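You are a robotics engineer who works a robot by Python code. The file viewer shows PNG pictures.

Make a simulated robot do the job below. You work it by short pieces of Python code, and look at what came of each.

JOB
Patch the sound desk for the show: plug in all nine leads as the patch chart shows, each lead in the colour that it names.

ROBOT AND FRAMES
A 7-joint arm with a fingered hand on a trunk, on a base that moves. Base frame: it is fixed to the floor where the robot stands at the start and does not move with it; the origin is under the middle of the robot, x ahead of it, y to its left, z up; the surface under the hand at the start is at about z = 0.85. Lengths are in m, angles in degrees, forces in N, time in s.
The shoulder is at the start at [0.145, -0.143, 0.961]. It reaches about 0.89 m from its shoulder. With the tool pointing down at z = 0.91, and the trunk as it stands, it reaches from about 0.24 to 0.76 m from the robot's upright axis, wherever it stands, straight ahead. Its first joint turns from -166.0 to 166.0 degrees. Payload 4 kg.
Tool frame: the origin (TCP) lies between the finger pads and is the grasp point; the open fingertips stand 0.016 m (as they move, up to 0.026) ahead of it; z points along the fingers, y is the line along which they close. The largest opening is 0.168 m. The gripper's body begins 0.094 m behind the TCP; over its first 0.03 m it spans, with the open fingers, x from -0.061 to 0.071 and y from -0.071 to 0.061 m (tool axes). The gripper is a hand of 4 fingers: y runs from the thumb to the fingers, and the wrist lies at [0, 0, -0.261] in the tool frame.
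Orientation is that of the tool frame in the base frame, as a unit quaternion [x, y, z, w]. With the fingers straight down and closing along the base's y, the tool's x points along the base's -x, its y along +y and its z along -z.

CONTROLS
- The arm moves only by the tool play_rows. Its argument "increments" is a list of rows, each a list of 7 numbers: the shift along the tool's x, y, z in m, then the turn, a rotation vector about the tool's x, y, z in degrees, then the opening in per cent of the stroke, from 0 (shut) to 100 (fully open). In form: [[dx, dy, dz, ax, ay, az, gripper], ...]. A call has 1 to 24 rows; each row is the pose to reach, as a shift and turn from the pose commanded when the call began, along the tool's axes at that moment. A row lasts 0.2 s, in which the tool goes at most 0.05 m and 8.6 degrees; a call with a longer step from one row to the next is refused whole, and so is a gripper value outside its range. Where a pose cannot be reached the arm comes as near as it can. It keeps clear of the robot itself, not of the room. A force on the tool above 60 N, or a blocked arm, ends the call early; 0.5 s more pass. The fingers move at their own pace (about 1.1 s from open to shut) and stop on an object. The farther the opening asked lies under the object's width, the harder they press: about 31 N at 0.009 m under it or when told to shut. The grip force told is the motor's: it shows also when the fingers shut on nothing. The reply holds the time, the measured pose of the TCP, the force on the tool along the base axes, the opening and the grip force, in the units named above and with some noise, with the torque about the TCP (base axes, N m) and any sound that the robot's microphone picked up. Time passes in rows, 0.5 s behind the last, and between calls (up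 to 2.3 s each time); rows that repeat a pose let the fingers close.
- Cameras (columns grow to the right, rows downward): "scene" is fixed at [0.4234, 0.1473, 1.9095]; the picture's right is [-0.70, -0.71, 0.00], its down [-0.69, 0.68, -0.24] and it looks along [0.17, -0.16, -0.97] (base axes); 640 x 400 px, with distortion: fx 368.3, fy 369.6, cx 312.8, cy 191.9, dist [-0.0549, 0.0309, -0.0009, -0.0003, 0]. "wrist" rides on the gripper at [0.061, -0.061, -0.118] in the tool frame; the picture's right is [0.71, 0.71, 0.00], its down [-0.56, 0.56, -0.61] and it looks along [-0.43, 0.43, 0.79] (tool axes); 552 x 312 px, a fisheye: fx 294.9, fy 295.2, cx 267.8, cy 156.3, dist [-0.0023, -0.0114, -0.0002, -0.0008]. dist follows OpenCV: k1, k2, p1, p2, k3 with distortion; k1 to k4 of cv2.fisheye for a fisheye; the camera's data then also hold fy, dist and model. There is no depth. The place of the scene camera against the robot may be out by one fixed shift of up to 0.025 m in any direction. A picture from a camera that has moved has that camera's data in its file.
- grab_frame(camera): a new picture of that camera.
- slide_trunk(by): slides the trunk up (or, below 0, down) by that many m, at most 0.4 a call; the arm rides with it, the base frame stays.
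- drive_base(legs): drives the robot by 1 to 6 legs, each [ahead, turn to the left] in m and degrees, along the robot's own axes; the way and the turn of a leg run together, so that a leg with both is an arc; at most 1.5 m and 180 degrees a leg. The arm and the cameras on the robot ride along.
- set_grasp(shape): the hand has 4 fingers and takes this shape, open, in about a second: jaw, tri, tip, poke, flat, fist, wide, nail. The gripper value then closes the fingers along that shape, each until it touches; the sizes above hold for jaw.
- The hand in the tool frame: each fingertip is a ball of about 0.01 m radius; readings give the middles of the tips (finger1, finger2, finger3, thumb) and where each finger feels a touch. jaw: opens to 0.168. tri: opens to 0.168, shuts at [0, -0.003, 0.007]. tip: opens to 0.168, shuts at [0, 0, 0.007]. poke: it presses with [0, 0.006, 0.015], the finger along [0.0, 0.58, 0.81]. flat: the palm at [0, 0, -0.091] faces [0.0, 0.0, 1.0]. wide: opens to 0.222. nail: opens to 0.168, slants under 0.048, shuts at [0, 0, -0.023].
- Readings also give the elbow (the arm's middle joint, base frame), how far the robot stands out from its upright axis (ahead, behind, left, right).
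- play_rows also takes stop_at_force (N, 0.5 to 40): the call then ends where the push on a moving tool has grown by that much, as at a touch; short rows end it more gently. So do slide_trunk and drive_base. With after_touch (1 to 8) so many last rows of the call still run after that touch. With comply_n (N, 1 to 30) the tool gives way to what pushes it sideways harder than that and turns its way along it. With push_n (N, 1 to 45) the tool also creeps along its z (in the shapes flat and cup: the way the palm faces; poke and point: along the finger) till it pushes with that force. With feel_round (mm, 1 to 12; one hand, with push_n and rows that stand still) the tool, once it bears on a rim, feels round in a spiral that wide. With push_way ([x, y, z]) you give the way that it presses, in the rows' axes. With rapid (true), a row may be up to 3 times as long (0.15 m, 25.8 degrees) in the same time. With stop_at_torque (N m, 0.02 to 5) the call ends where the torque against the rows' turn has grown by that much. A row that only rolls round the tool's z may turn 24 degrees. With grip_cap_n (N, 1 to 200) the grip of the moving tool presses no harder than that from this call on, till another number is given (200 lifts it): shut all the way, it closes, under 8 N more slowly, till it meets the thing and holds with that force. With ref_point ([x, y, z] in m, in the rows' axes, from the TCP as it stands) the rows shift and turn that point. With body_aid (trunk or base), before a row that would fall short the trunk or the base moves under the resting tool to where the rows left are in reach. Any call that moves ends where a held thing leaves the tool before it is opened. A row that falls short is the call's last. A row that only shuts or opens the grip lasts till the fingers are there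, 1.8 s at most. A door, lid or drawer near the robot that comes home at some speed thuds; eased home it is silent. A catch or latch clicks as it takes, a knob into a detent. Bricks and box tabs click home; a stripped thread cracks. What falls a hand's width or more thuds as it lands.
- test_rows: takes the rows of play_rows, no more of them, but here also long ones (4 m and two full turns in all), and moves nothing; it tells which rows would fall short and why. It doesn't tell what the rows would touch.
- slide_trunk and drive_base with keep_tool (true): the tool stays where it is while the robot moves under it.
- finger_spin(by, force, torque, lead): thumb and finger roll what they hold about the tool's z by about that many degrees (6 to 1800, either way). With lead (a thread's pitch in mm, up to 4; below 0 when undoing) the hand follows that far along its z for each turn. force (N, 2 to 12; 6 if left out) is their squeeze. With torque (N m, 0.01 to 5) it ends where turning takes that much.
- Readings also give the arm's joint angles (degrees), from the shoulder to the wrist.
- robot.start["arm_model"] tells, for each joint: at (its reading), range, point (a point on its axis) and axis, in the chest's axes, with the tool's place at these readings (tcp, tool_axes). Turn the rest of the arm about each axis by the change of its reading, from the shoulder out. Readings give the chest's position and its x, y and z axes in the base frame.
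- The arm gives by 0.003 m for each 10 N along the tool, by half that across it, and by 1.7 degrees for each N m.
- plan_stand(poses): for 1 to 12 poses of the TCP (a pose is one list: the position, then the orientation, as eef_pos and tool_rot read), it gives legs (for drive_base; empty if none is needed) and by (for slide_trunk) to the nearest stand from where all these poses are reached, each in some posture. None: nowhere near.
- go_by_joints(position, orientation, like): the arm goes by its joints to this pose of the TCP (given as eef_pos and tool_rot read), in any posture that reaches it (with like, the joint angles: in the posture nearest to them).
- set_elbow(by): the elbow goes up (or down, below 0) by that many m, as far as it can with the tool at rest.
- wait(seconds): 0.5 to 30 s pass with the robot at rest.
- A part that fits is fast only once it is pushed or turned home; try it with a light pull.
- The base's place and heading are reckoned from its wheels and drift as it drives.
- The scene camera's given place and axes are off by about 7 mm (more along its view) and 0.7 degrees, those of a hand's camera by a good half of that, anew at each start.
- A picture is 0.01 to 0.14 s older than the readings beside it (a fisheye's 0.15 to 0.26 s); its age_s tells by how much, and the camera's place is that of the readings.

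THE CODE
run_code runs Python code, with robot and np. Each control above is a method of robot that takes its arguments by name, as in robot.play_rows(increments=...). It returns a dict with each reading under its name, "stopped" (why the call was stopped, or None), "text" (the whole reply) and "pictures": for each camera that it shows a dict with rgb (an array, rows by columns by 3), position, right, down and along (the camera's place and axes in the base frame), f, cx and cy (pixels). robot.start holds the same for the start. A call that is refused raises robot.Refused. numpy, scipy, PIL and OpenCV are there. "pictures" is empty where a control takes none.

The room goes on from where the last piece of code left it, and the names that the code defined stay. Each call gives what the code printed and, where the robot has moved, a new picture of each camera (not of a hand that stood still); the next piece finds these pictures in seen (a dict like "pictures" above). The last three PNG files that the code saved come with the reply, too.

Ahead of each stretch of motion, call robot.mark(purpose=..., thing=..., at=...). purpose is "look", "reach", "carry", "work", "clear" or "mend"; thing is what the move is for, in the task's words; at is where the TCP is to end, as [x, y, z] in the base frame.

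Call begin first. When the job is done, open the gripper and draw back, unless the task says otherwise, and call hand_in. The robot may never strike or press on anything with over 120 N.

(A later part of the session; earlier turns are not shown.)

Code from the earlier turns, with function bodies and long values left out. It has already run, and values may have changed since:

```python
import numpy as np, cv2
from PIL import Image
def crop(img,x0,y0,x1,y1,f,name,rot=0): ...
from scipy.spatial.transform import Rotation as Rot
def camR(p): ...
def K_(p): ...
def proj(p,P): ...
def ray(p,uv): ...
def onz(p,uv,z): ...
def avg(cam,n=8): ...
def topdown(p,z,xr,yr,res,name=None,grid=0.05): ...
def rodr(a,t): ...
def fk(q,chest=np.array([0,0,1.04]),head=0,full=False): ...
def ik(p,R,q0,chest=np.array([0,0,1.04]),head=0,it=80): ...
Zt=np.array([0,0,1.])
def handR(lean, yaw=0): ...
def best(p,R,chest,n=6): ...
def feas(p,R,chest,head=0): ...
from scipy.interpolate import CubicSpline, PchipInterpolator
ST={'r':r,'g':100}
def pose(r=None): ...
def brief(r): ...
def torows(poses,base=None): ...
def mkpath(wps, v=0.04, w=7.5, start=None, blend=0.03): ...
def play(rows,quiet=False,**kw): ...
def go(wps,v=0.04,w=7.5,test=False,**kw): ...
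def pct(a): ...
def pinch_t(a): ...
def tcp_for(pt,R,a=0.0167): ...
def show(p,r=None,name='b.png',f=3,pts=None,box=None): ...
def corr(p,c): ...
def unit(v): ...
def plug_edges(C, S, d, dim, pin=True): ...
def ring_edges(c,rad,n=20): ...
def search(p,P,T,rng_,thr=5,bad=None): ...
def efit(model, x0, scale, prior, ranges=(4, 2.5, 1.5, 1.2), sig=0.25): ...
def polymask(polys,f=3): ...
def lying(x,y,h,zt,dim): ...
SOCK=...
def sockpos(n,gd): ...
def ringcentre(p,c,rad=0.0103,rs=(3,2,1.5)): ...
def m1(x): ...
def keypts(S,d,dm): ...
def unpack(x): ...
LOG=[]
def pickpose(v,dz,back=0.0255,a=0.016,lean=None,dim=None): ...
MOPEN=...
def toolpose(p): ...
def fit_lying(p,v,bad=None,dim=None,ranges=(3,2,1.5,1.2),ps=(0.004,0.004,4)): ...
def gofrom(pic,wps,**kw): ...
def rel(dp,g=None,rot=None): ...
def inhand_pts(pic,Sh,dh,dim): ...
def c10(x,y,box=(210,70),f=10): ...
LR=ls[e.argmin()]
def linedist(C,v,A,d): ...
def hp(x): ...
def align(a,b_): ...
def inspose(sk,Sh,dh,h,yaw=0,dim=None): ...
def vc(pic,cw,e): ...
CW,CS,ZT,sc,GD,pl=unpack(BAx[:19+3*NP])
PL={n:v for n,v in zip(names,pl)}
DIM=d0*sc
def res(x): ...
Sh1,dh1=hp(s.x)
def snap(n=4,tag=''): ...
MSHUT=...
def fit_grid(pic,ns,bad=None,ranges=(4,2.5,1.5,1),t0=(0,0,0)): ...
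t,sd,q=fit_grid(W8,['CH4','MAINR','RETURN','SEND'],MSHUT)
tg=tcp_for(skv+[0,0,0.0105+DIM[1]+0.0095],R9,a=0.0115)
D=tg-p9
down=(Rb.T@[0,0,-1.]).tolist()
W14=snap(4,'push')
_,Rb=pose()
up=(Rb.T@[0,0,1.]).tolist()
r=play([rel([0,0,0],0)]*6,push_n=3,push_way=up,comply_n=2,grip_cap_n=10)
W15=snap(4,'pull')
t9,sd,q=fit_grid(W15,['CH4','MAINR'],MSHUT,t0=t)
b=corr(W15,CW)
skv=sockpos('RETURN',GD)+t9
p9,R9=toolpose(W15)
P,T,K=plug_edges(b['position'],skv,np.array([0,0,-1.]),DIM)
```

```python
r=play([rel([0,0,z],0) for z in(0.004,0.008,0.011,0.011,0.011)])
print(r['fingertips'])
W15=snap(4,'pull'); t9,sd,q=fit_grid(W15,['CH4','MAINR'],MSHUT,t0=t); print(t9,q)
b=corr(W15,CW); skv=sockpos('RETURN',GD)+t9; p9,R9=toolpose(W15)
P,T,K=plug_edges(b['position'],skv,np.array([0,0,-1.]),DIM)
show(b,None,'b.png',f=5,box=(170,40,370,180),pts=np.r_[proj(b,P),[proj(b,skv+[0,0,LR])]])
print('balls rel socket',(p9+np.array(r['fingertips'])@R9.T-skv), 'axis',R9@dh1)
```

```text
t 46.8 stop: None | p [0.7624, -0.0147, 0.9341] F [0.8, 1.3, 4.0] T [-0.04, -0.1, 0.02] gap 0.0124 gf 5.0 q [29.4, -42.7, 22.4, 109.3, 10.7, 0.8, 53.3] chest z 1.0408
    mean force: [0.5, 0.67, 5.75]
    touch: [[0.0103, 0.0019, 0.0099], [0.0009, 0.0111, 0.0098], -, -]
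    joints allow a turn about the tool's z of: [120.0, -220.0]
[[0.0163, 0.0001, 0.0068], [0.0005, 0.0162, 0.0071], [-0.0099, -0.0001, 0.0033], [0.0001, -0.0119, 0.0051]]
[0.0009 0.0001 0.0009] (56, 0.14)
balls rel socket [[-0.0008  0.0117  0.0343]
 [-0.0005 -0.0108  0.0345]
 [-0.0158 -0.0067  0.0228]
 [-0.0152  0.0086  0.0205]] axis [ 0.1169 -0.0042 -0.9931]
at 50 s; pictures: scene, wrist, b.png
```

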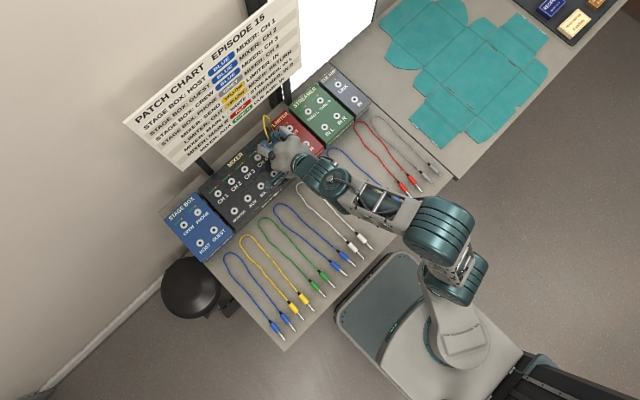

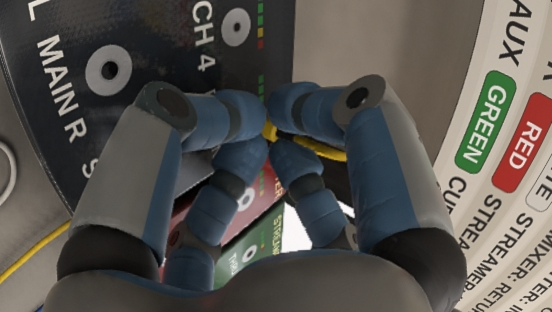

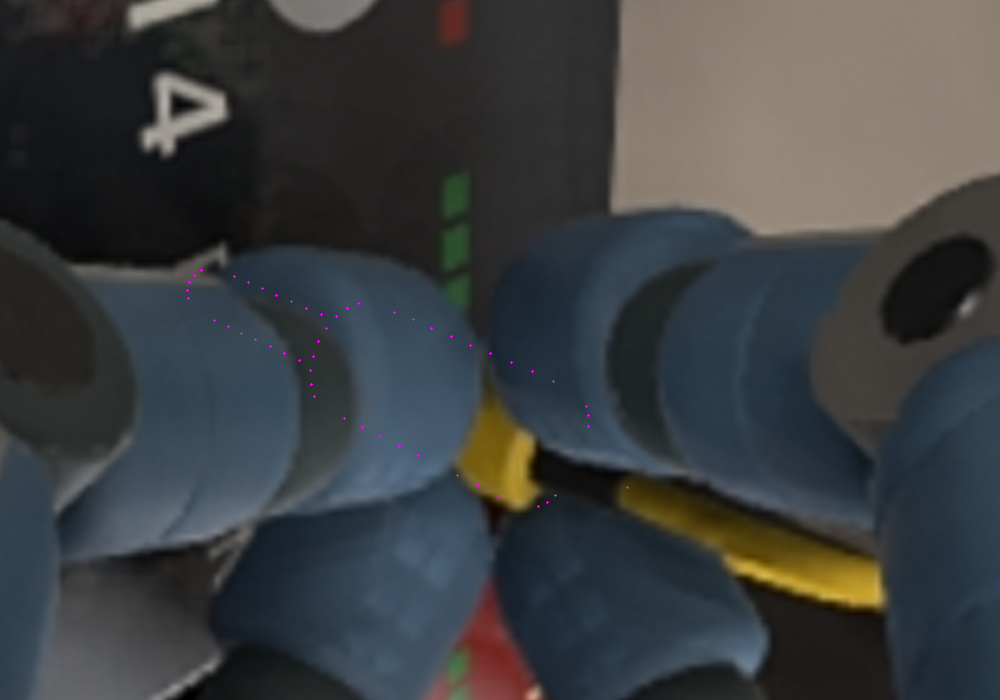

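```python
r=play([rel([0,0,z],0) for z in(0.003,0.0055,0.0055)])
print(r['fingertips'])
U=np.array([1,-1,0])/np.sqrt(2); Wt=np.cross(Zt,U); B=np.stack([U,Wt,Zt],1)
p0,R0_=pose()
pB,RB=pickpose(PL['Y4']+[0.01,0,0],0.065)
wp=[(p0+[-0.012,0,0.008],R0_,20),(p0+[-0.06,-0.005,0.04],R0_,21.8),(pB,RB,21.8)]
go(wp,test=True)
```

```text
t 52.8 stop: None | p [0.7624, -0.014, 0.9379] F [2.8, -0.2, 1.9] T [0.03, -0.01, -0.02] gap 0.0121 gf 6.4 q [29.3, -42.6, 21.9, 109.1, 10.7, 1.8, 53.1] chest z 1.0408
    touch: [[0.0091, 0.001, 0.0101], [0.0033, 0.0098, 0.0084], -, -]
    joints allow a turn about the tool's z of: [120.0, -220.0]
[[0.0163, -0.0007, 0.0061], [-0.0003, 0.0155, 0.0059], [-0.0105, 0.0003, 0.0049], [0.0001, -0.0119, 0.0051]]
19 would fall short: row 15, 16, 17, 18, 19 (row 15: joint 5 at its end (1 is at the shoulder); short by 0.009 m and 6.0 degrees; another posture of the arm reaches the last pose; with body_aid the robot looks for a place from which the rows are in reach)
fingertips at the last pose, as now bent (base frame): [[0.417, -0.076, 0.942], [0.432, -0.077, 0.926], [0.429, -0.095, 0.93], [0.418, -0.095, 0.941]]
at 53 s; pictures: scene, wrist
```

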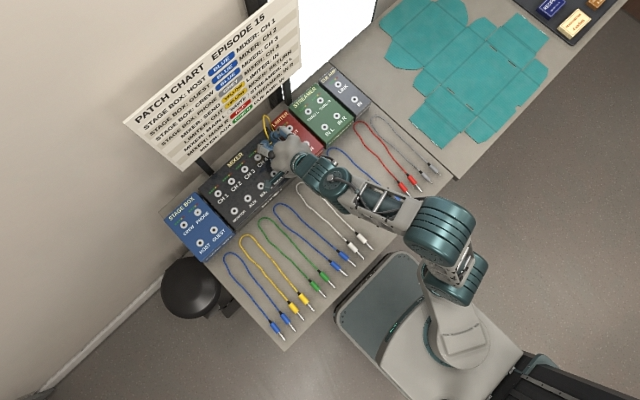

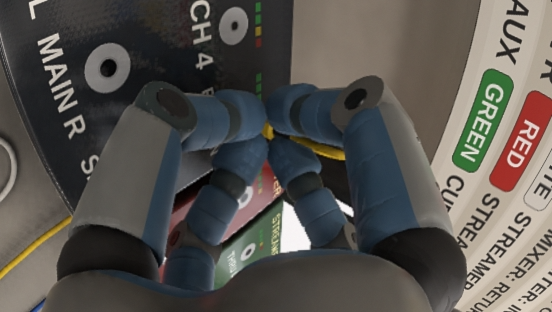

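```python
def rinterp(Ra,Rb,t):
    A=align(Ra[:,2],Rb[:,2]); rv=Rot.from_matrix(A).as_rotvec(); M=(A@Ra).T@Rb; roll=np.arctan2(M[1,0],M[0,0])
    return Rot.from_rotvec(rv*t).as_matrix()@Ra@rodr([0,0,1],roll*t)
def ang(Ra,Rb): return np.degrees(Rot.from_matrix(Ra.T@Rb).magnitude())
def mkpath(wps,v=0.04,w=7.5,start=None):
    p0,Rb=start or pose(); P=[p0]+[np.array(a[0],float) for a in wps]; Rs=[Rb]+[a[1] for a in wps]; G=[ST['g']]+[a[2] for a in wps]
    d=[max(np.linalg.norm(P[i+1]-P[i])/(wps[i][3] if len(wps[i])>3 else v),20*ang(Rs[i],rinterp(Rs[i],Rs[i+1],0.05))/w,1e-3) for i in range(len(wps))]
    s=np.r_[0,np.cumsum(d)]; T=s[-1]; n=int(np.ceil(T+1.0)) if T>0.5 else 1
    while True:
        wt=np.ones(n)
        if n>=3: wt[0]=0.55; wt[-1]=0.45
        ss=np.minimum(np.cumsum(wt)/wt.sum()*T,T)
        pos=PchipInterpolator(s,np.array(P))(ss) if len(wps)>1 else P[0]+np.outer(ss/T,P[1]-P[0])
        k=np.clip(np.searchsorted(s,ss)-1,0,len(wps)-1)
        rot=[rinterp(Rs[i],Rs[i+1],(x-s[i])/d[i]) for i,x in zip(k,ss)]; g=np.interp(ss,s,G)
        pp=np.r_[[p0],pos]; rr=[Rb]+rot
        rows=np.array([[0]*7]+torows(list(zip(pos,rot,g)),base=(p0,Rb)))
        if np.linalg.norm(np.diff(pp,axis=0),axis=1).max()<0.048 and max(ang(a,b_) for a,b_ in zip(rr,rr[1:]))<8.3: break
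        n+=1
    return list(zip(pos,rot,g))
wp=[(p0+[-0.001,0,0.006],R0_,0,0.004),(p0+[-0.006,0,0.011],R0_,20,0.005),(p0+[-0.06,-0.005,0.04],R0_,21.8,0.03),(pB,RB,21.8)]
go(wp,test=True)
```

```text
24 every row is in reach
fingertips at the last pose, as now bent (base frame): [[0.417, -0.076, 0.942], [0.432, -0.077, 0.926], [0.429, -0.095, 0.93], [0.418, -0.095, 0.941]]
at 53 s; pictures: scene, wrist
```

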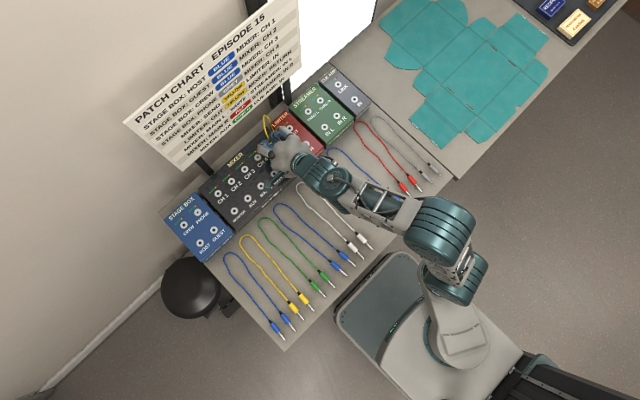

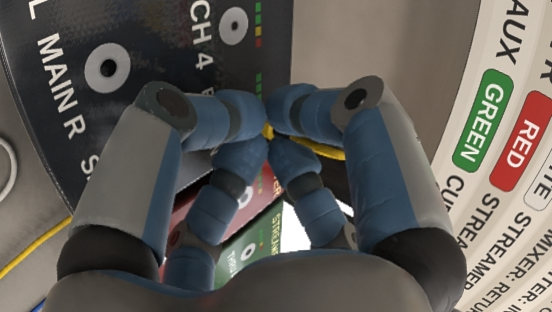

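```python
r=play([rel([0,0,z],0) for z in(0.003,0.005,0.005)])
robot.mark(purpose='clear',thing='yellow lead, first plug',at=[0.70,-0.02,0.98])
p0,R0_=pose()
wp=[(p0+[-0.003,0,0.003],R0_,21.8,0.003),(p0+[-0.06,-0.005,0.035],R0_,21.8,0.03)]
ps=mkpath(wp+[(pB,RB,21.8)]); ps=[(a,b_,21.8) for a,b_,c in ps]; print(len(ps))
robot.mark(purpose='reach',thing='second plug of the yellow lead',at=pB.round(3).tolist())
r=play(torows(ps))
W16=snap(4,'preB'); b=corr(W16,CW)
show(b,r,'b.png',pts=np.concatenate([proj(b,plug_edges(b['position'],*lying(*v,ZT,DIM),DIM)[0]) for v in PL.values()]))
S=avg('scene',3); crop(S['rgb'],220,80,440,280,6,'a.png')
```

```text
t 53.7 stop: None | p [0.7617, -0.0132, 0.9378] F [1.4, -0.3, -5.0] T [0.0, 0.07, -0.01] gap 0.0114 gf 10.4 q [29.2, -42.4, 21.6, 108.7, 10.6, 2.9, 52.9] chest z 1.0404
    touch: [[0.0084, 0.0029, 0.0069], [0.0035, 0.0088, 0.0076], -, -]
    joints allow a turn about the tool's z of: [120.0, -220.0]
22
t 59.6 stop: None | p [0.4286, -0.0889, 0.9418] F [0.0, 0.0, 0.5] T [0.01, 0.01, -0.02] gap 0.0366 gf 0.0 q [14.4, 1.1, 30.6, 96.0, -38.7, 103.4, -15.2] chest z 1.0416
    joints allow a turn about the tool's z of: [230.0, -170.0]
at 60 s; pictures: scene, wrist, b.png, a.png
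```

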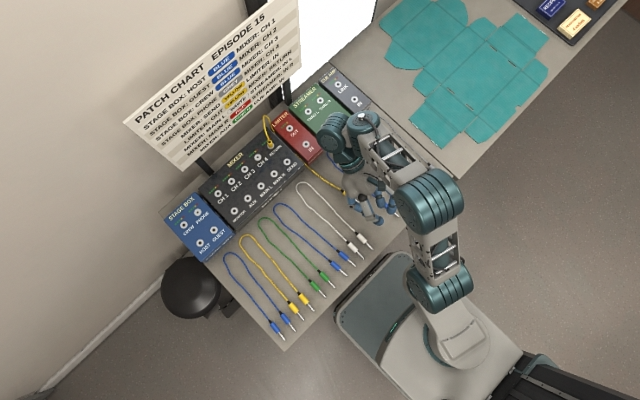

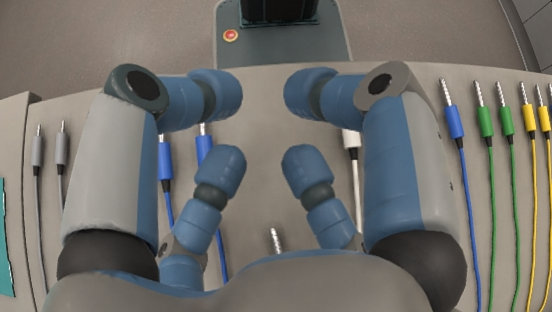

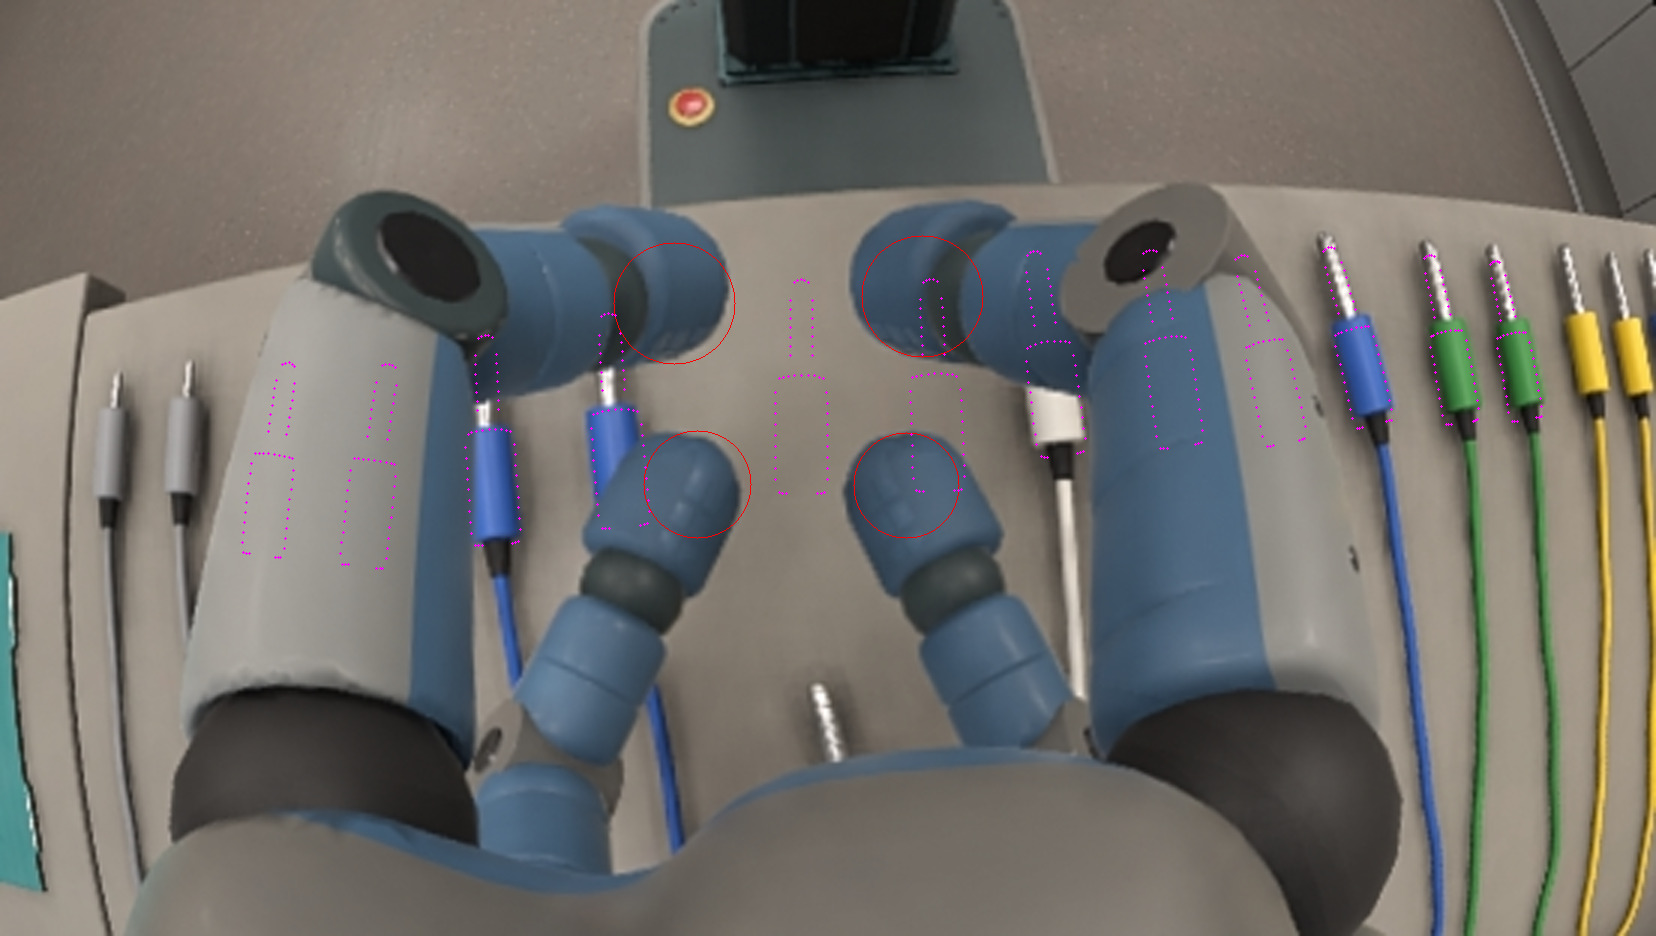

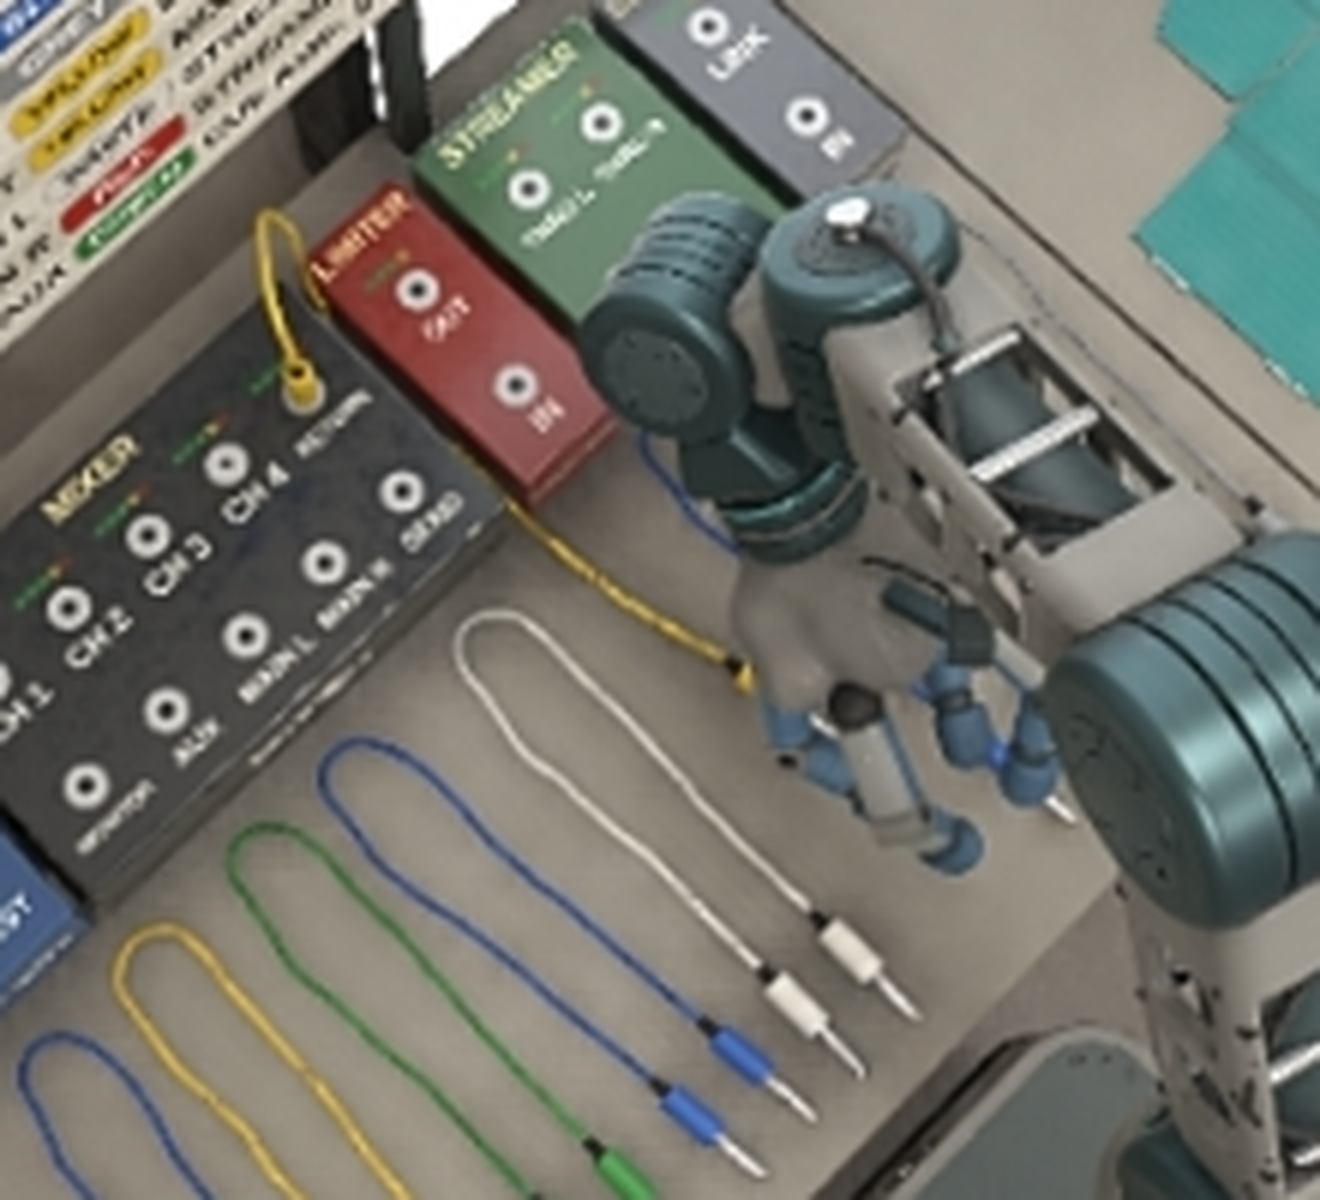

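```python
def show(p,r=None,name='b.png',f=3,pts=None,box=None):
    im=cv2.resize(p['rgb'],None,fx=f,fy=f,interpolation=cv2.INTER_CUBIC)
    if pts is not None:
        for uv in np.asarray(pts).reshape(-1,2): cv2.circle(im,tuple(((uv+0.5)*f-0.5).round().astype(int)),1,(255,0,255),-1)
    if box: im=im[box[1]*f:box[3]*f,box[0]*f:box[2]*f]
    Image.fromarray(im).save(name)
b=corr(W16,CW); zc=ZT+DIM[0]
a1=onz(b,c10(818,683,(0,0),3),zc); a2=onz(b,c10(836,760,(0,0),3),zc)
s_=corr(S,CS); a3=onz(s_,c10(722,660,(220,80),6),zc)
print(a1,a2,a3,np.degrees(np.arctan2(*(a2-a1)[1::-1])),np.degrees(np.arctan2(*(a3-a1)[1::-1])),np.linalg.norm(a3-a1))
h=np.degrees(np.arctan2(*(a3-a1)[1::-1])); dd=unit(a3-a1)
vB=np.r_[(a1+dd*DIM[3])[:2],h]; print(vB)
pB,RB=pickpose(vB,0.025)
go([(pB,RB,21.8)],test=True)
```

```text
[ 0.4777 -0.0877  0.8563] [ 0.4981 -0.0846  0.8563] [ 0.5487 -0.074   0.8563] 8.66253664274484 10.902366172237786 0.07232827452064688
[ 0.5062 -0.0822 10.9024]
4 every row is in reach
fingertips at the last pose, as now bent (base frame): [[0.505, -0.063, 0.91], [0.531, -0.059, 0.881], [0.538, -0.097, 0.882], [0.512, -0.102, 0.911]]
at 60 s; pictures: scene, wrist
```

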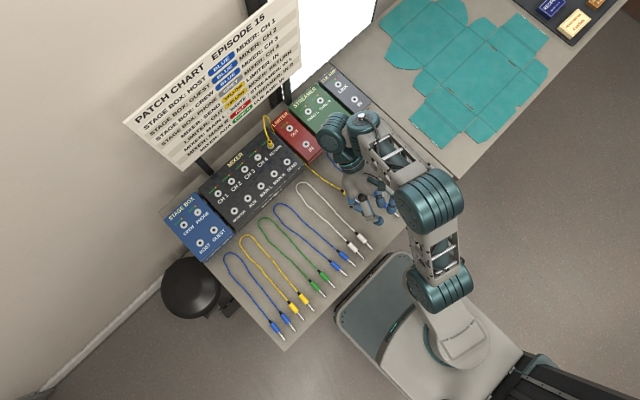

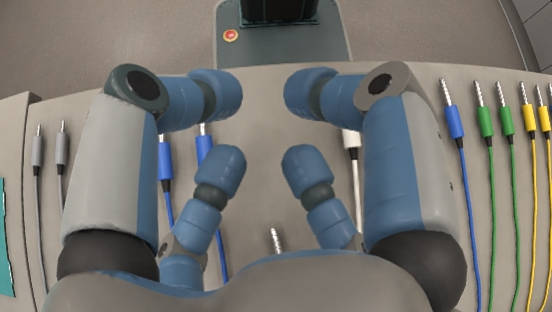

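```python
robot.mark(purpose='reach',thing='second plug of the yellow lead',at=(pB-[0,0,0.025]).round(3).tolist())
r=go([(pB,RB,21.8)],v=0.035)
def snap(n=3,tag='',skip=1):
    for i in range(skip): robot.grab_frame(camera='wrist')
    p=avg('wrist',n); p['r']=ST['r']; p['tag']=tag; LOG.append(p); return p
W=snap(3,'preB'); b=corr(W,CW)
v,sd,q=fit_lying(W,vB,MOPEN,ranges=(7,4,2,1.2)); print(v,sd,q)
show(b,None,'b.png',f=5,box=(150,30,390,260),pts=proj(b,plug_edges(b['position'],*lying(*v,ZT,DIM),DIM)[0]))
```

```text
t 60.9 stop: None | p [0.5273, -0.0805, 0.9002] F [-0.1, -0.4, 0.3] T [0.04, -0.03, 0.02] gap 0.0366 gf 0.0 q [9.2, -2.2, 53.5, 63.8, -35.7, 113.1, -23.5] chest z 1.0416
    joints allow a turn about the tool's z of: [210.0, -150.0]
[ 0.5103 -0.0821  7.4002] [0.0001 0.     0.1603] (39, 0.23)
at 61 s; pictures: scene, wrist, b.png
```

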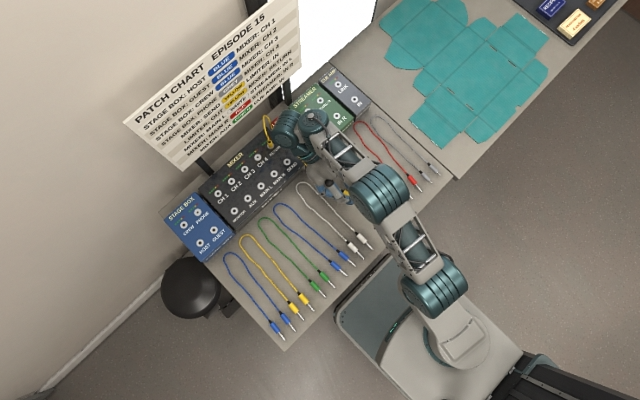

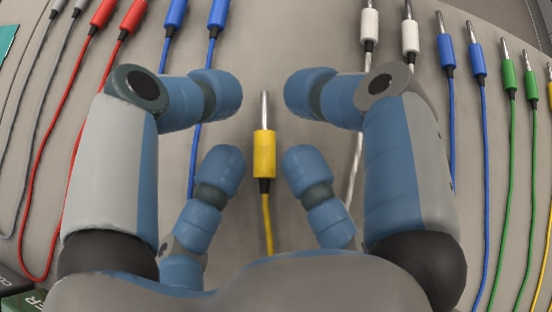

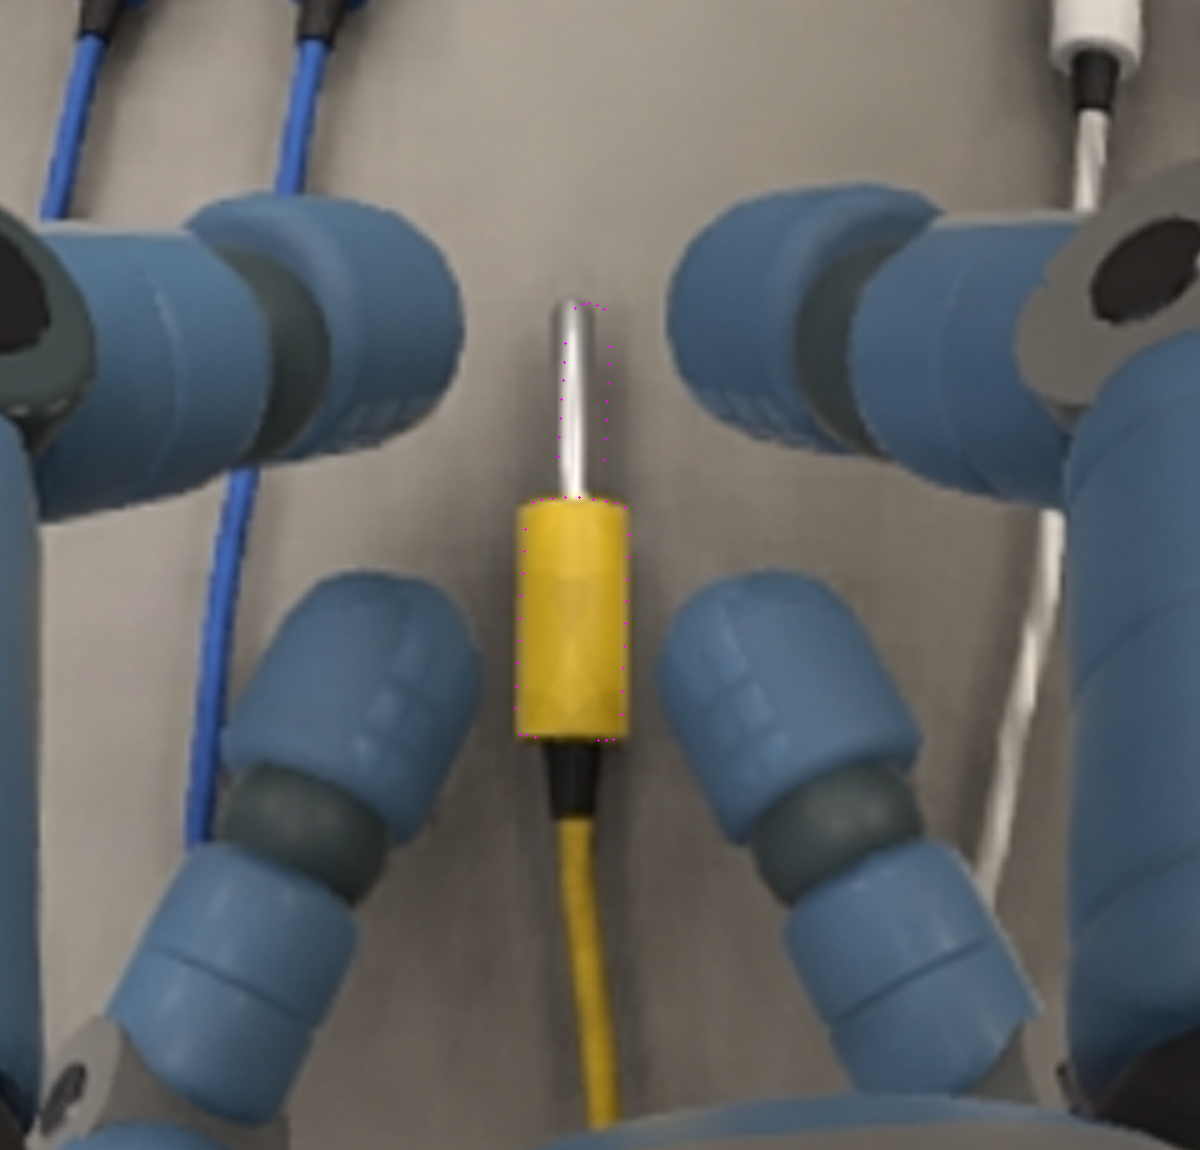

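```python
def fit_lying(p,v,bad=None,dim=None,ranges=(6,3,2,1.2),ps=(0.006,0.006,6),size=False):
    dim=np.array(DIM if dim is None else dim); b=corr(p,CW) if p['model']=='fisheye' else corr(p,CS); v=np.array(v,float)
    if size: return efit(lambda x:[(b,*plug_edges(b['position'],*lying(*x[:3],ZT,np.r_[x[3:],dim[2:]]),np.r_[x[3:],dim[2:]],pin=False)[:2],bad)],np.r_[v,dim[:2]],[1e-3,1e-3,1,1e-3,1e-3],lambda x:np.r_[(x[:3]-v)/ps,(x[3:]-dim[:2])/0.002],ranges=ranges)
    return efit(lambda x:[(b,*plug_edges(b['position'],*lying(*x,ZT,dim),dim,pin=False)[:2],bad)],v,[1e-3,1e-3,1],lambda x:(x-v)/ps,ranges=ranges)
x,sd,q=fit_lying(W,[0.5103,-0.0821,10],MOPEN,size=True); print(x,sd,q,DIM)
tip=onz(b,c10(573,299,(150,30),5),ZT+0.007); print('pin length',np.linalg.norm(tip[:2]-x[:2]), 'pin w',np.linalg.norm(onz(b,c10(553,330,(150,30),5),ZT+0.007)-onz(b,c10(594,330,(150,30),5),ZT+0.007)))
cs=onz(b,c10(573,818,(150,30),5),ZT+0.007); print('collar end',np.linalg.norm(cs[:2]-x[:2]))
dm=np.r_[x[3:],DIM[2:]]
show(b,None,'b.png',f=5,box=(220,80,310,210),pts=proj(b,plug_edges(b['position'],*lying(*x[:3],ZT,dm),dm)[0]))
```

```text
[ 0.5107 -0.0828 10.0034  0.0071  0.0288] [0.0001 0.0001 0.3024 0.     0.0001] (33, 0.08) [0.0068 0.0293 0.003  0.029 ]
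pin length 0.029961078165950502 pin w 0.0055277269049503735
collar end 0.03963341171398401
at 61 s; pictures: b.png
```

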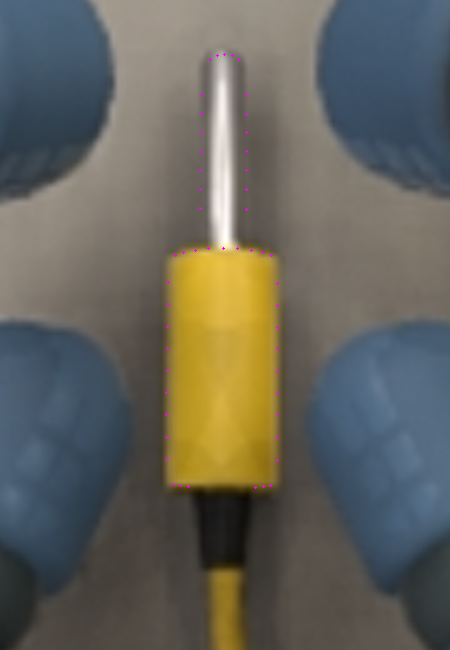

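```python
DIM=np.array([0.007,0.029,0.0031,0.030]); LR=0.0396
def descend(pic,v,dim=None,back=0.022,lean=None):
    p1,R=pickpose(v,0.009,back,0.015,lean,dim); p2,_=pickpose(v,0.0,back,0.015,lean,dim)
    return gofrom(pic,[(p1,R,ST['g'],0.005),(p2,R,ST['g'],0.003)],stop_at_force=2.5)
def shut(dz=0.0042,cap=7):
    r=play([rel([0,0,-dz/2]),rel([0,0,-dz],0),rel([0,0,-dz],0)],grip_cap_n=cap); print('   tips uwz',(np.array(r['fingertips'])@B*1000).round(1).tolist()); return r
vB=x[:3]
r=descend(W,vB)
r=shut()
W=snap(3,'shut'); b=corr(W,CW)
show(b,None,'b.png',f=7,box=(190,40,340,200),pts=proj(b,plug_edges(b['position'],*lying(*vB,ZT,DIM),DIM)[0]))
```

```text
t 62.9 stop: stopped in row 8: the force on the tool changed by as much as was asked; the commanded pose now lies on the row's line, as far along as the tool got | p [0.5274, -0.0788, 0.8795] F [-0.7, -0.3, 0.6] T [0.0, 0.0, 0.01] gap 0.0365 gf 0.0 q [10.5, -3.6, 56.5, 62.7, -37.9, 111.3, -20.6] chest z 1.0416
    touch: [-, [-0.0061, 0.0279, 0.0185], -, -]
    joints allow a turn about the tool's z of: [210.0, -150.0]
    stopped in row 8: the force on the tool changed by as much as was asked; the commanded pose now lies on the row's line, as far along as the tool got
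t 64.0 stop: None | p [0.5277, -0.0793, 0.8762] F [-1.0, -0.7, 2.6] T [0.0, 0.02, -0.02] gap 0.0161 gf 0.1 q [10.8, -3.9, 57.1, 62.5, -38.3, 111.1, -20.1] chest z 1.0416
    touch: [-, [-0.0064, 0.0201, 0.0141], [-0.0207, 0.0059, 0.014], -]
    joints allow a turn about the tool's z of: [210.0, -150.0]
   tips uwz [[10.5, 10.4, 6.9], [-15.0, 14.7, 7.3], [-15.5, -14.5, 7.8], [11.5, -10.9, 7.0]]
at 66 s; pictures: scene, wrist, b.png
```

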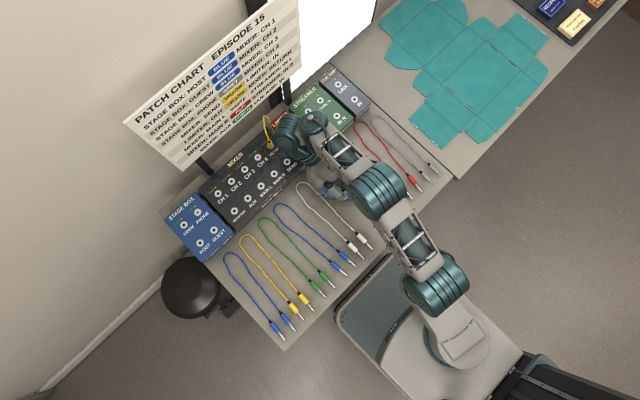

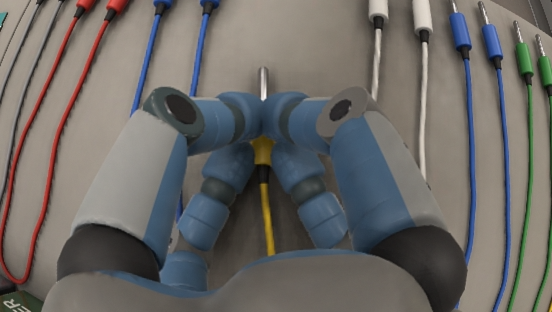

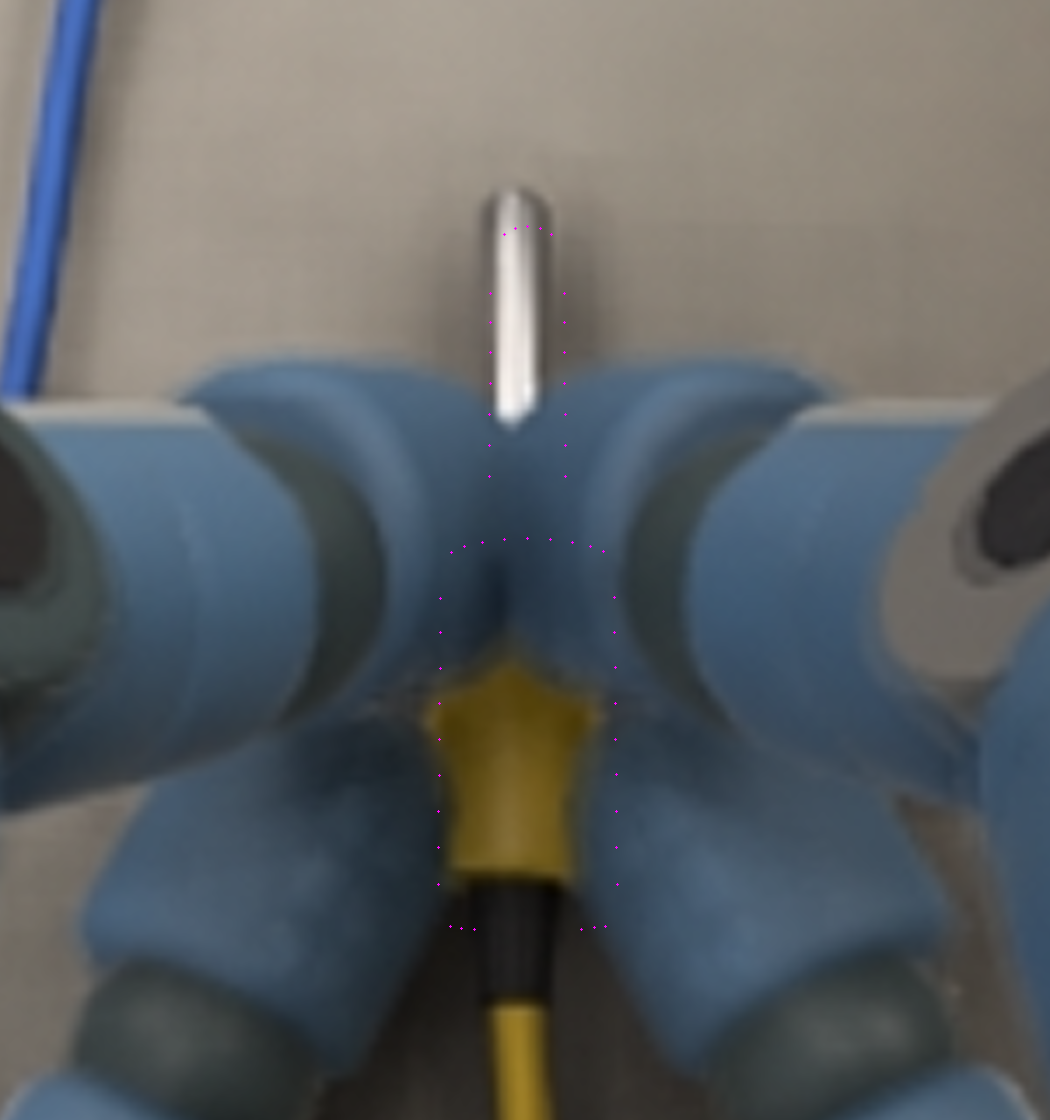

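```python
BIG=dict(dim=DIM,LR=0.0396,rc=(0.0040,0.0030),rk=0.0022)
def held_edges(C,S,d,PG,pin=(0.4,0.85)):
    rb,Lb,rp,Lp=PG['dim']; n=unit((C-S)-d*((C-S)@d)); m=np.cross(d,n); P=[];T=[];K=[]
    for sg in(1,-1):
        for s in np.linspace(*pin,7)*Lp: P.append(S+d*s+sg*m*rp); T.append(d); K.append(0)
        for f in np.linspace(0.2,0.85,4):
            P.append(S-d*(Lb+f*(PG['LR']-Lb))+sg*m*(PG['rc'][0]*(1-f)+PG['rc'][1]*f)); T.append(d); K.append(1)
        for s in(0.001,0.002,0.003): P.append(S-d*(PG['LR']+s)+sg*m*PG['rk']); T.append(d); K.append(5)
    c=S+d*(Lp-rp); w=unit(c-C); e1=unit(d-w*(d@w)); e2=np.cross(w,e1)
    for a in np.radians([-36,-24,-12,0,12,24,36]): o=e1*np.cos(a)+e2*np.sin(a); P.append(c+rp*o); T.append(np.cross(w,o)); K.append(2)
    for a in np.radians([-36,-18,0,18,36]):
        o=n*np.cos(a)+m*np.sin(a)
        P.append(S-d*(Lb+0.0003)+PG['rc'][0]*o); T.append(np.cross(d,o)); K.append(3)
        P.append(S-d*PG['LR']+PG['rk']*o); T.append(np.cross(d,o)); K.append(4)
    return np.array(P),np.array(T),np.array(K)
# check the feature model on the open-hand picture, where the barrel fit gives the pose
Wp=[l for l in LOG if l['tag']=='preB'][-1]; bp=corr(Wp,CW); S_,d_=lying(*vB,ZT,DIM)
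P,T,K=held_edges(bp['position'],S_,d_,BIG); e,nr,w=search(bp,P,T,1.8)
off=e-proj(bp,P)
for k in range(6): print(k,off[K==k].round(1).T.tolist(),w[K==k].round(1))
W=snap(3,'shut'); b=corr(W,CW)
S2_=S_+d_*0.004+np.array([-0.0002,-0.0012,0])
show(b,None,'b.png',f=8,box=(220,50,310,200),pts=proj(b,held_edges(b['position'],S2_,d_,BIG)[0]))
```

```text
0 [[0.7, 0.6, 0.5, -0.2, -0.4, -0.4, -0.4, -2.8, -0.2, -0.1, -0.2, -0.2, -0.2, -0.3], [0.0, 0.0, 0.0, -0.0, -0.0, -0.0, -0.0, -0.0, -0.0, -0.0, -0.0, -0.0, -0.0, -0.0]] [0.3 0.3 0.  0.  0.7 0.9 1.  0.  0.  0.3 0.4 1.  1.  1. ]
1 [[-0.1, 0.1, -0.2, -0.1, 0.2, 0.9, 0.8, 0.6], [-0.0, 0.0, -0.0, -0.0, 0.0, 0.0, 0.0, 0.0]] [1. 1. 1. 1. 1. 1. 1. 1.]
2 [[1.0, 0.5, 0.2, -0.0, 0.0, -0.0, -0.1], [1.5, 1.1, 0.9, 1.6, -0.1, 0.1, 0.1]] [1.  1.  1.  1.  0.6 1.  1. ]
3 [[0.0, 0.0, -0.0, -0.0, -0.0], [0.3, 0.4, 0.3, 0.3, 0.4]] [1. 1. 1. 1. 1.]
4 [[0.0, 0.0, -0.0, -0.0, -0.0], [0.5, 0.5, 0.5, 0.4, 0.3]] [1. 1. 1. 1. 1.]
5 [[0.2, 0.0, -0.1, 1.6, 1.5, 1.6], [0.0, 0.0, -0.0, 0.0, 0.0, 0.0]] [1. 1. 1. 1. 1. 1.]
at 69 s; pictures: b.png
```

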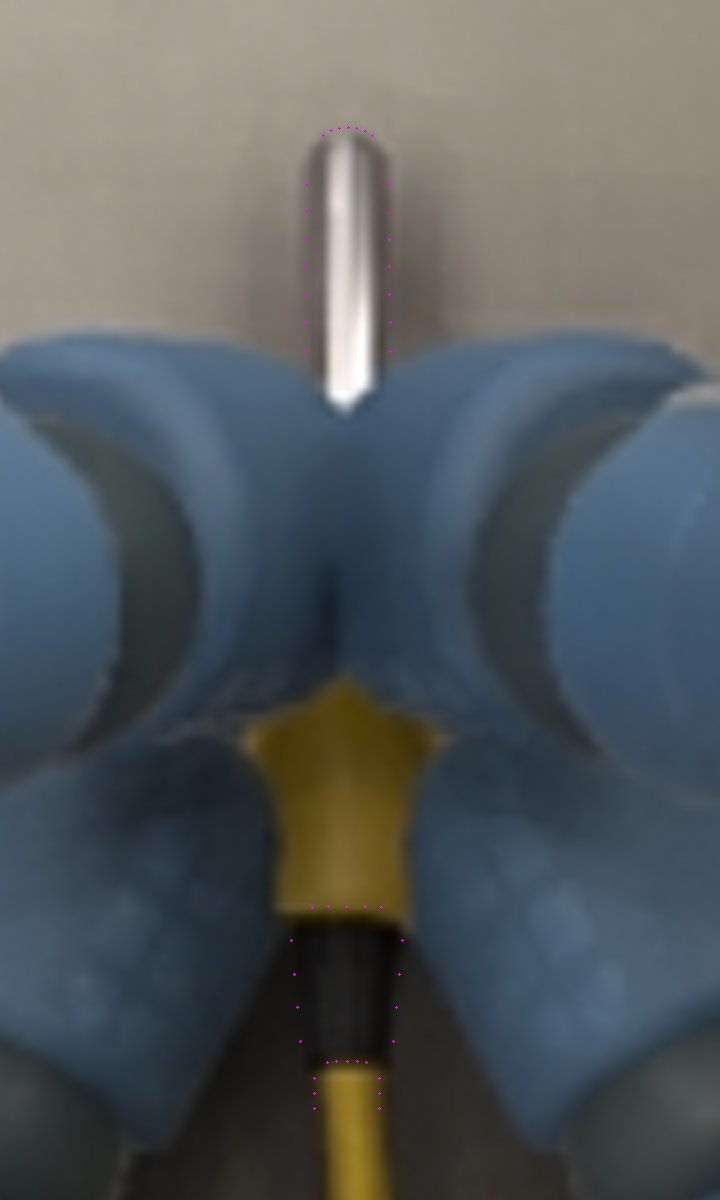

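```python
BIG=dict(dim=np.array([0.007,0.0292,0.0030,0.0296]),LR=0.0399,rc=(0.0042,0.0033),rk=0.0018); DIM=BIG['dim']
def fit_held(pic,Sh,dh,PG,sp=(0.003,0.002,0.0007),sa=(1.0,2.0),ranges=(2.5,1.5,1.0),use=(0,1,2,3,4),pivot=0.024,pin=(0.4,0.85),bad=None):
    # x: shift of the pinch point along the plug, sideways, across; pitch; yaw (deg)
    b=corr(pic,CW); p,R=toolpose(pic); m=unit(Wt-dh*(Wt@dh)); n=np.cross(dh,m); c0=Sh-dh*pivot
    def hp(x):
        d=Rot.from_rotvec(np.radians(m*x[3]+n*x[4])).apply(dh); return c0+dh*x[0]+m*x[1]+n*x[2]+d*pivot,d
    def model(x):
        s,d=hp(x); P,T,K=held_edges(b['position'],p+R@s,R@d,PG,pin); k=np.isin(K,use); return [(b,P[k],T[k],bad)]
    x,sd,q=efit(model,np.zeros(5),[1e-3]*3+[1,1],lambda x:x/np.r_[sp,sa],ranges=ranges,sig=0.35)
    s,d=hp(x); print('   held: moved',(x[:3]*1000).round(1),'pitch,yaw',x[3:].round(1),q,'tip uwz',(B.T@(s+d*PG['dim'][3])*1000).round(1),'beta',round(np.degrees(np.arctan2(d@U,d[2])),1))
    return s,d
def held_pts(pic,Sh,dh,PG):
    b=corr(pic,CW); p,R=toolpose(pic); return proj(b,held_edges(b['position'],p+R@Sh,R@dh,PG)[0])
p_,R_=toolpose(W); S2_=S_+d_*0.0036+np.array([-0.0002,-0.0012,0.0005])
Sh,dh=fit_held(W,R_.T@(S2_-p_),R_.T@d_,BIG)
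show(W,None,'a.png',f=6,box=(220,50,310,200),pts=held_pts(W,Sh,dh,BIG))
sk=sockpos('OUT',GD); pi,Ri=inspose(sk,Sh,dh,0.02); p0,R0_=pose()
wp=[(p0+[0.002,0,0.025],R0_,0,0.012),(np.array([0.60,-0.088,0.965]),handR(8,3),0),(pi+[-0.04,0,0.01],handR(-36,0),0),(pi+[-0.004,0,0],Ri,0,0.02)]
go(wp,v=0.035,w=6.5,test=True)
```

```text
held: moved [ 0.1 -0.4 -0. ] pitch,yaw [0.5 0.4] (35, 0.22) tip uwz [20.8 -0.4 48.6] beta 42.8
18 every row is in reach
fingertips at the last pose, as now bent (base frame): [[0.753, -0.083, 0.963], [0.766, -0.076, 0.978], [0.767, -0.103, 0.978], [0.752, -0.096, 0.963]]
at 72 s; pictures: scene, wrist, a.png
```

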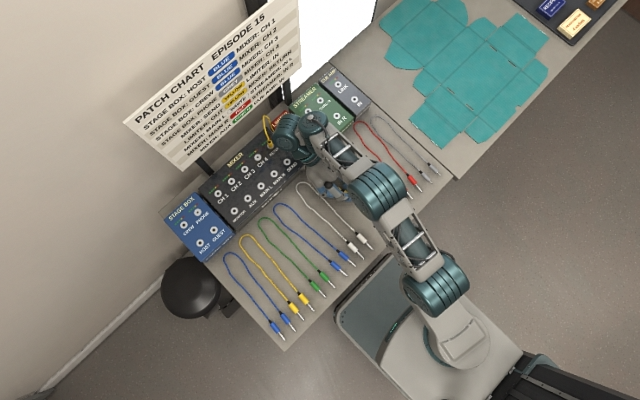

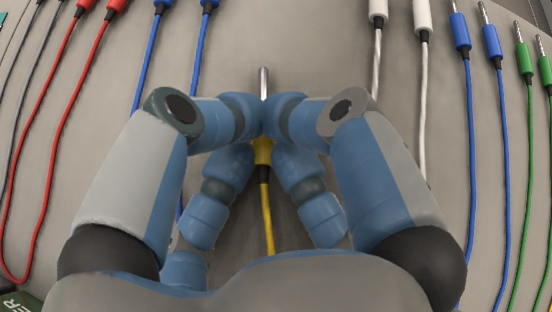

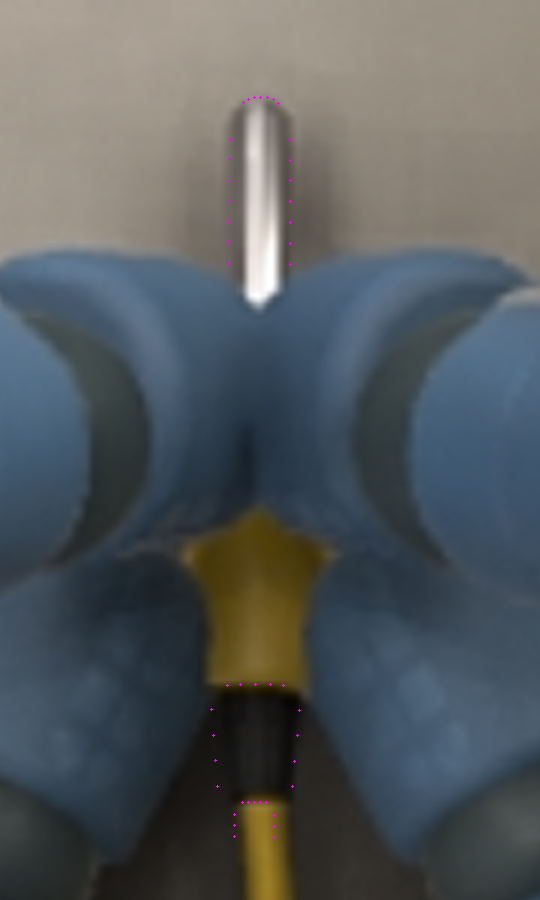

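```python
def held_edges(C,S,d,PG,pin=(0.4,0.85)):
    rb,Lb,rp,Lp=PG['dim']; n=unit((C-S)-d*((C-S)@d)); m=np.cross(d,n); P=[];T=[];K=[]
    for sg in(1,-1):
        for s in np.linspace(*pin,7)*Lp: P.append(S+d*s+sg*m*rp); T.append(d); K.append(0)
        for s in(0.0007,0.0012,0.0018): P.append(S-d*(PG['LR']+s)+sg*m*PG['rk']); T.append(d); K.append(1)
    c=S+d*(Lp-rp); w=unit(c-C); e1=unit(d-w*(d@w)); e2=np.cross(w,e1)
    for a in np.radians([-36,-24,-12,0,12,24,36]): o=e1*np.cos(a)+e2*np.sin(a); P.append(c+rp*o); T.append(np.cross(w,o)); K.append(2)
    for a in np.radians([-36,-18,0,18,36]):
        o=n*np.cos(a)+m*np.sin(a)
        P.append(S-d*(Lb+0.0003)+PG['rc'][0]*o); T.append(np.cross(d,o)); K.append(3)
        P.append(S-d*PG['LR']+PG['rk']*o); T.append(np.cross(d,o)); K.append(4)
    return np.array(P),np.array(T),np.array(K)
Sh,dh=fit_held(W,R_.T@(S2_-p_),R_.T@d_,BIG)
pi,Ri=inspose(sk,Sh,dh,0.02); wp[-1]=(pi+[-0.004,0,0],Ri,0,0.02)
robot.mark(purpose='carry',thing='yellow lead, second plug, to LIMITER OUT',at=pi.round(3).tolist())
r=go(wp,v=0.035,w=6.5); print((np.array(r['fingertips'])@B*1000).round(1).tolist())
W=snap(2,'over'); b=corr(W,CW)
show(b,None,'b.png',pts=np.concatenate([held_pts(W,Sh,dh,BIG)]+[proj(b,ring_edges(sockpos(n,GD),0.01)[0]) for n in SOCK]))
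S=avg('scene',1); crop(S['rgb'],220,80,380,240,6,'a.png')
```

```text
held: moved [0.2 0.2 0.1] pitch,yaw [ 0.5 -0.4] (36, 0.16) tip uwz [20.8 -0.5 48.6] beta 42.8
t 76.9 stop: None | p [0.7536, -0.0906, 0.9722] F [0.5, 0.5, 0.1] T [-0.04, 0.01, 0.0] gap 0.0096 gf 7.1 q [-68.2, 102.4, 74.9, 3.2, -44.2, 56.8, -32.1] chest z 1.0403
    touch: [-, [-0.0062, 0.0146, 0.006], [-0.0163, 0.0061, 0.0074], -]
    joints allow a turn about the tool's z of: [220.0, -140.0]
[[7.1, 6.5, 6.7], [-12.7, 13.4, 5.2], [-13.2, -13.9, 4.6], [7.4, -7.5, 6.3]]
at 80 s; pictures: scene, wrist, b.png, a.png
```

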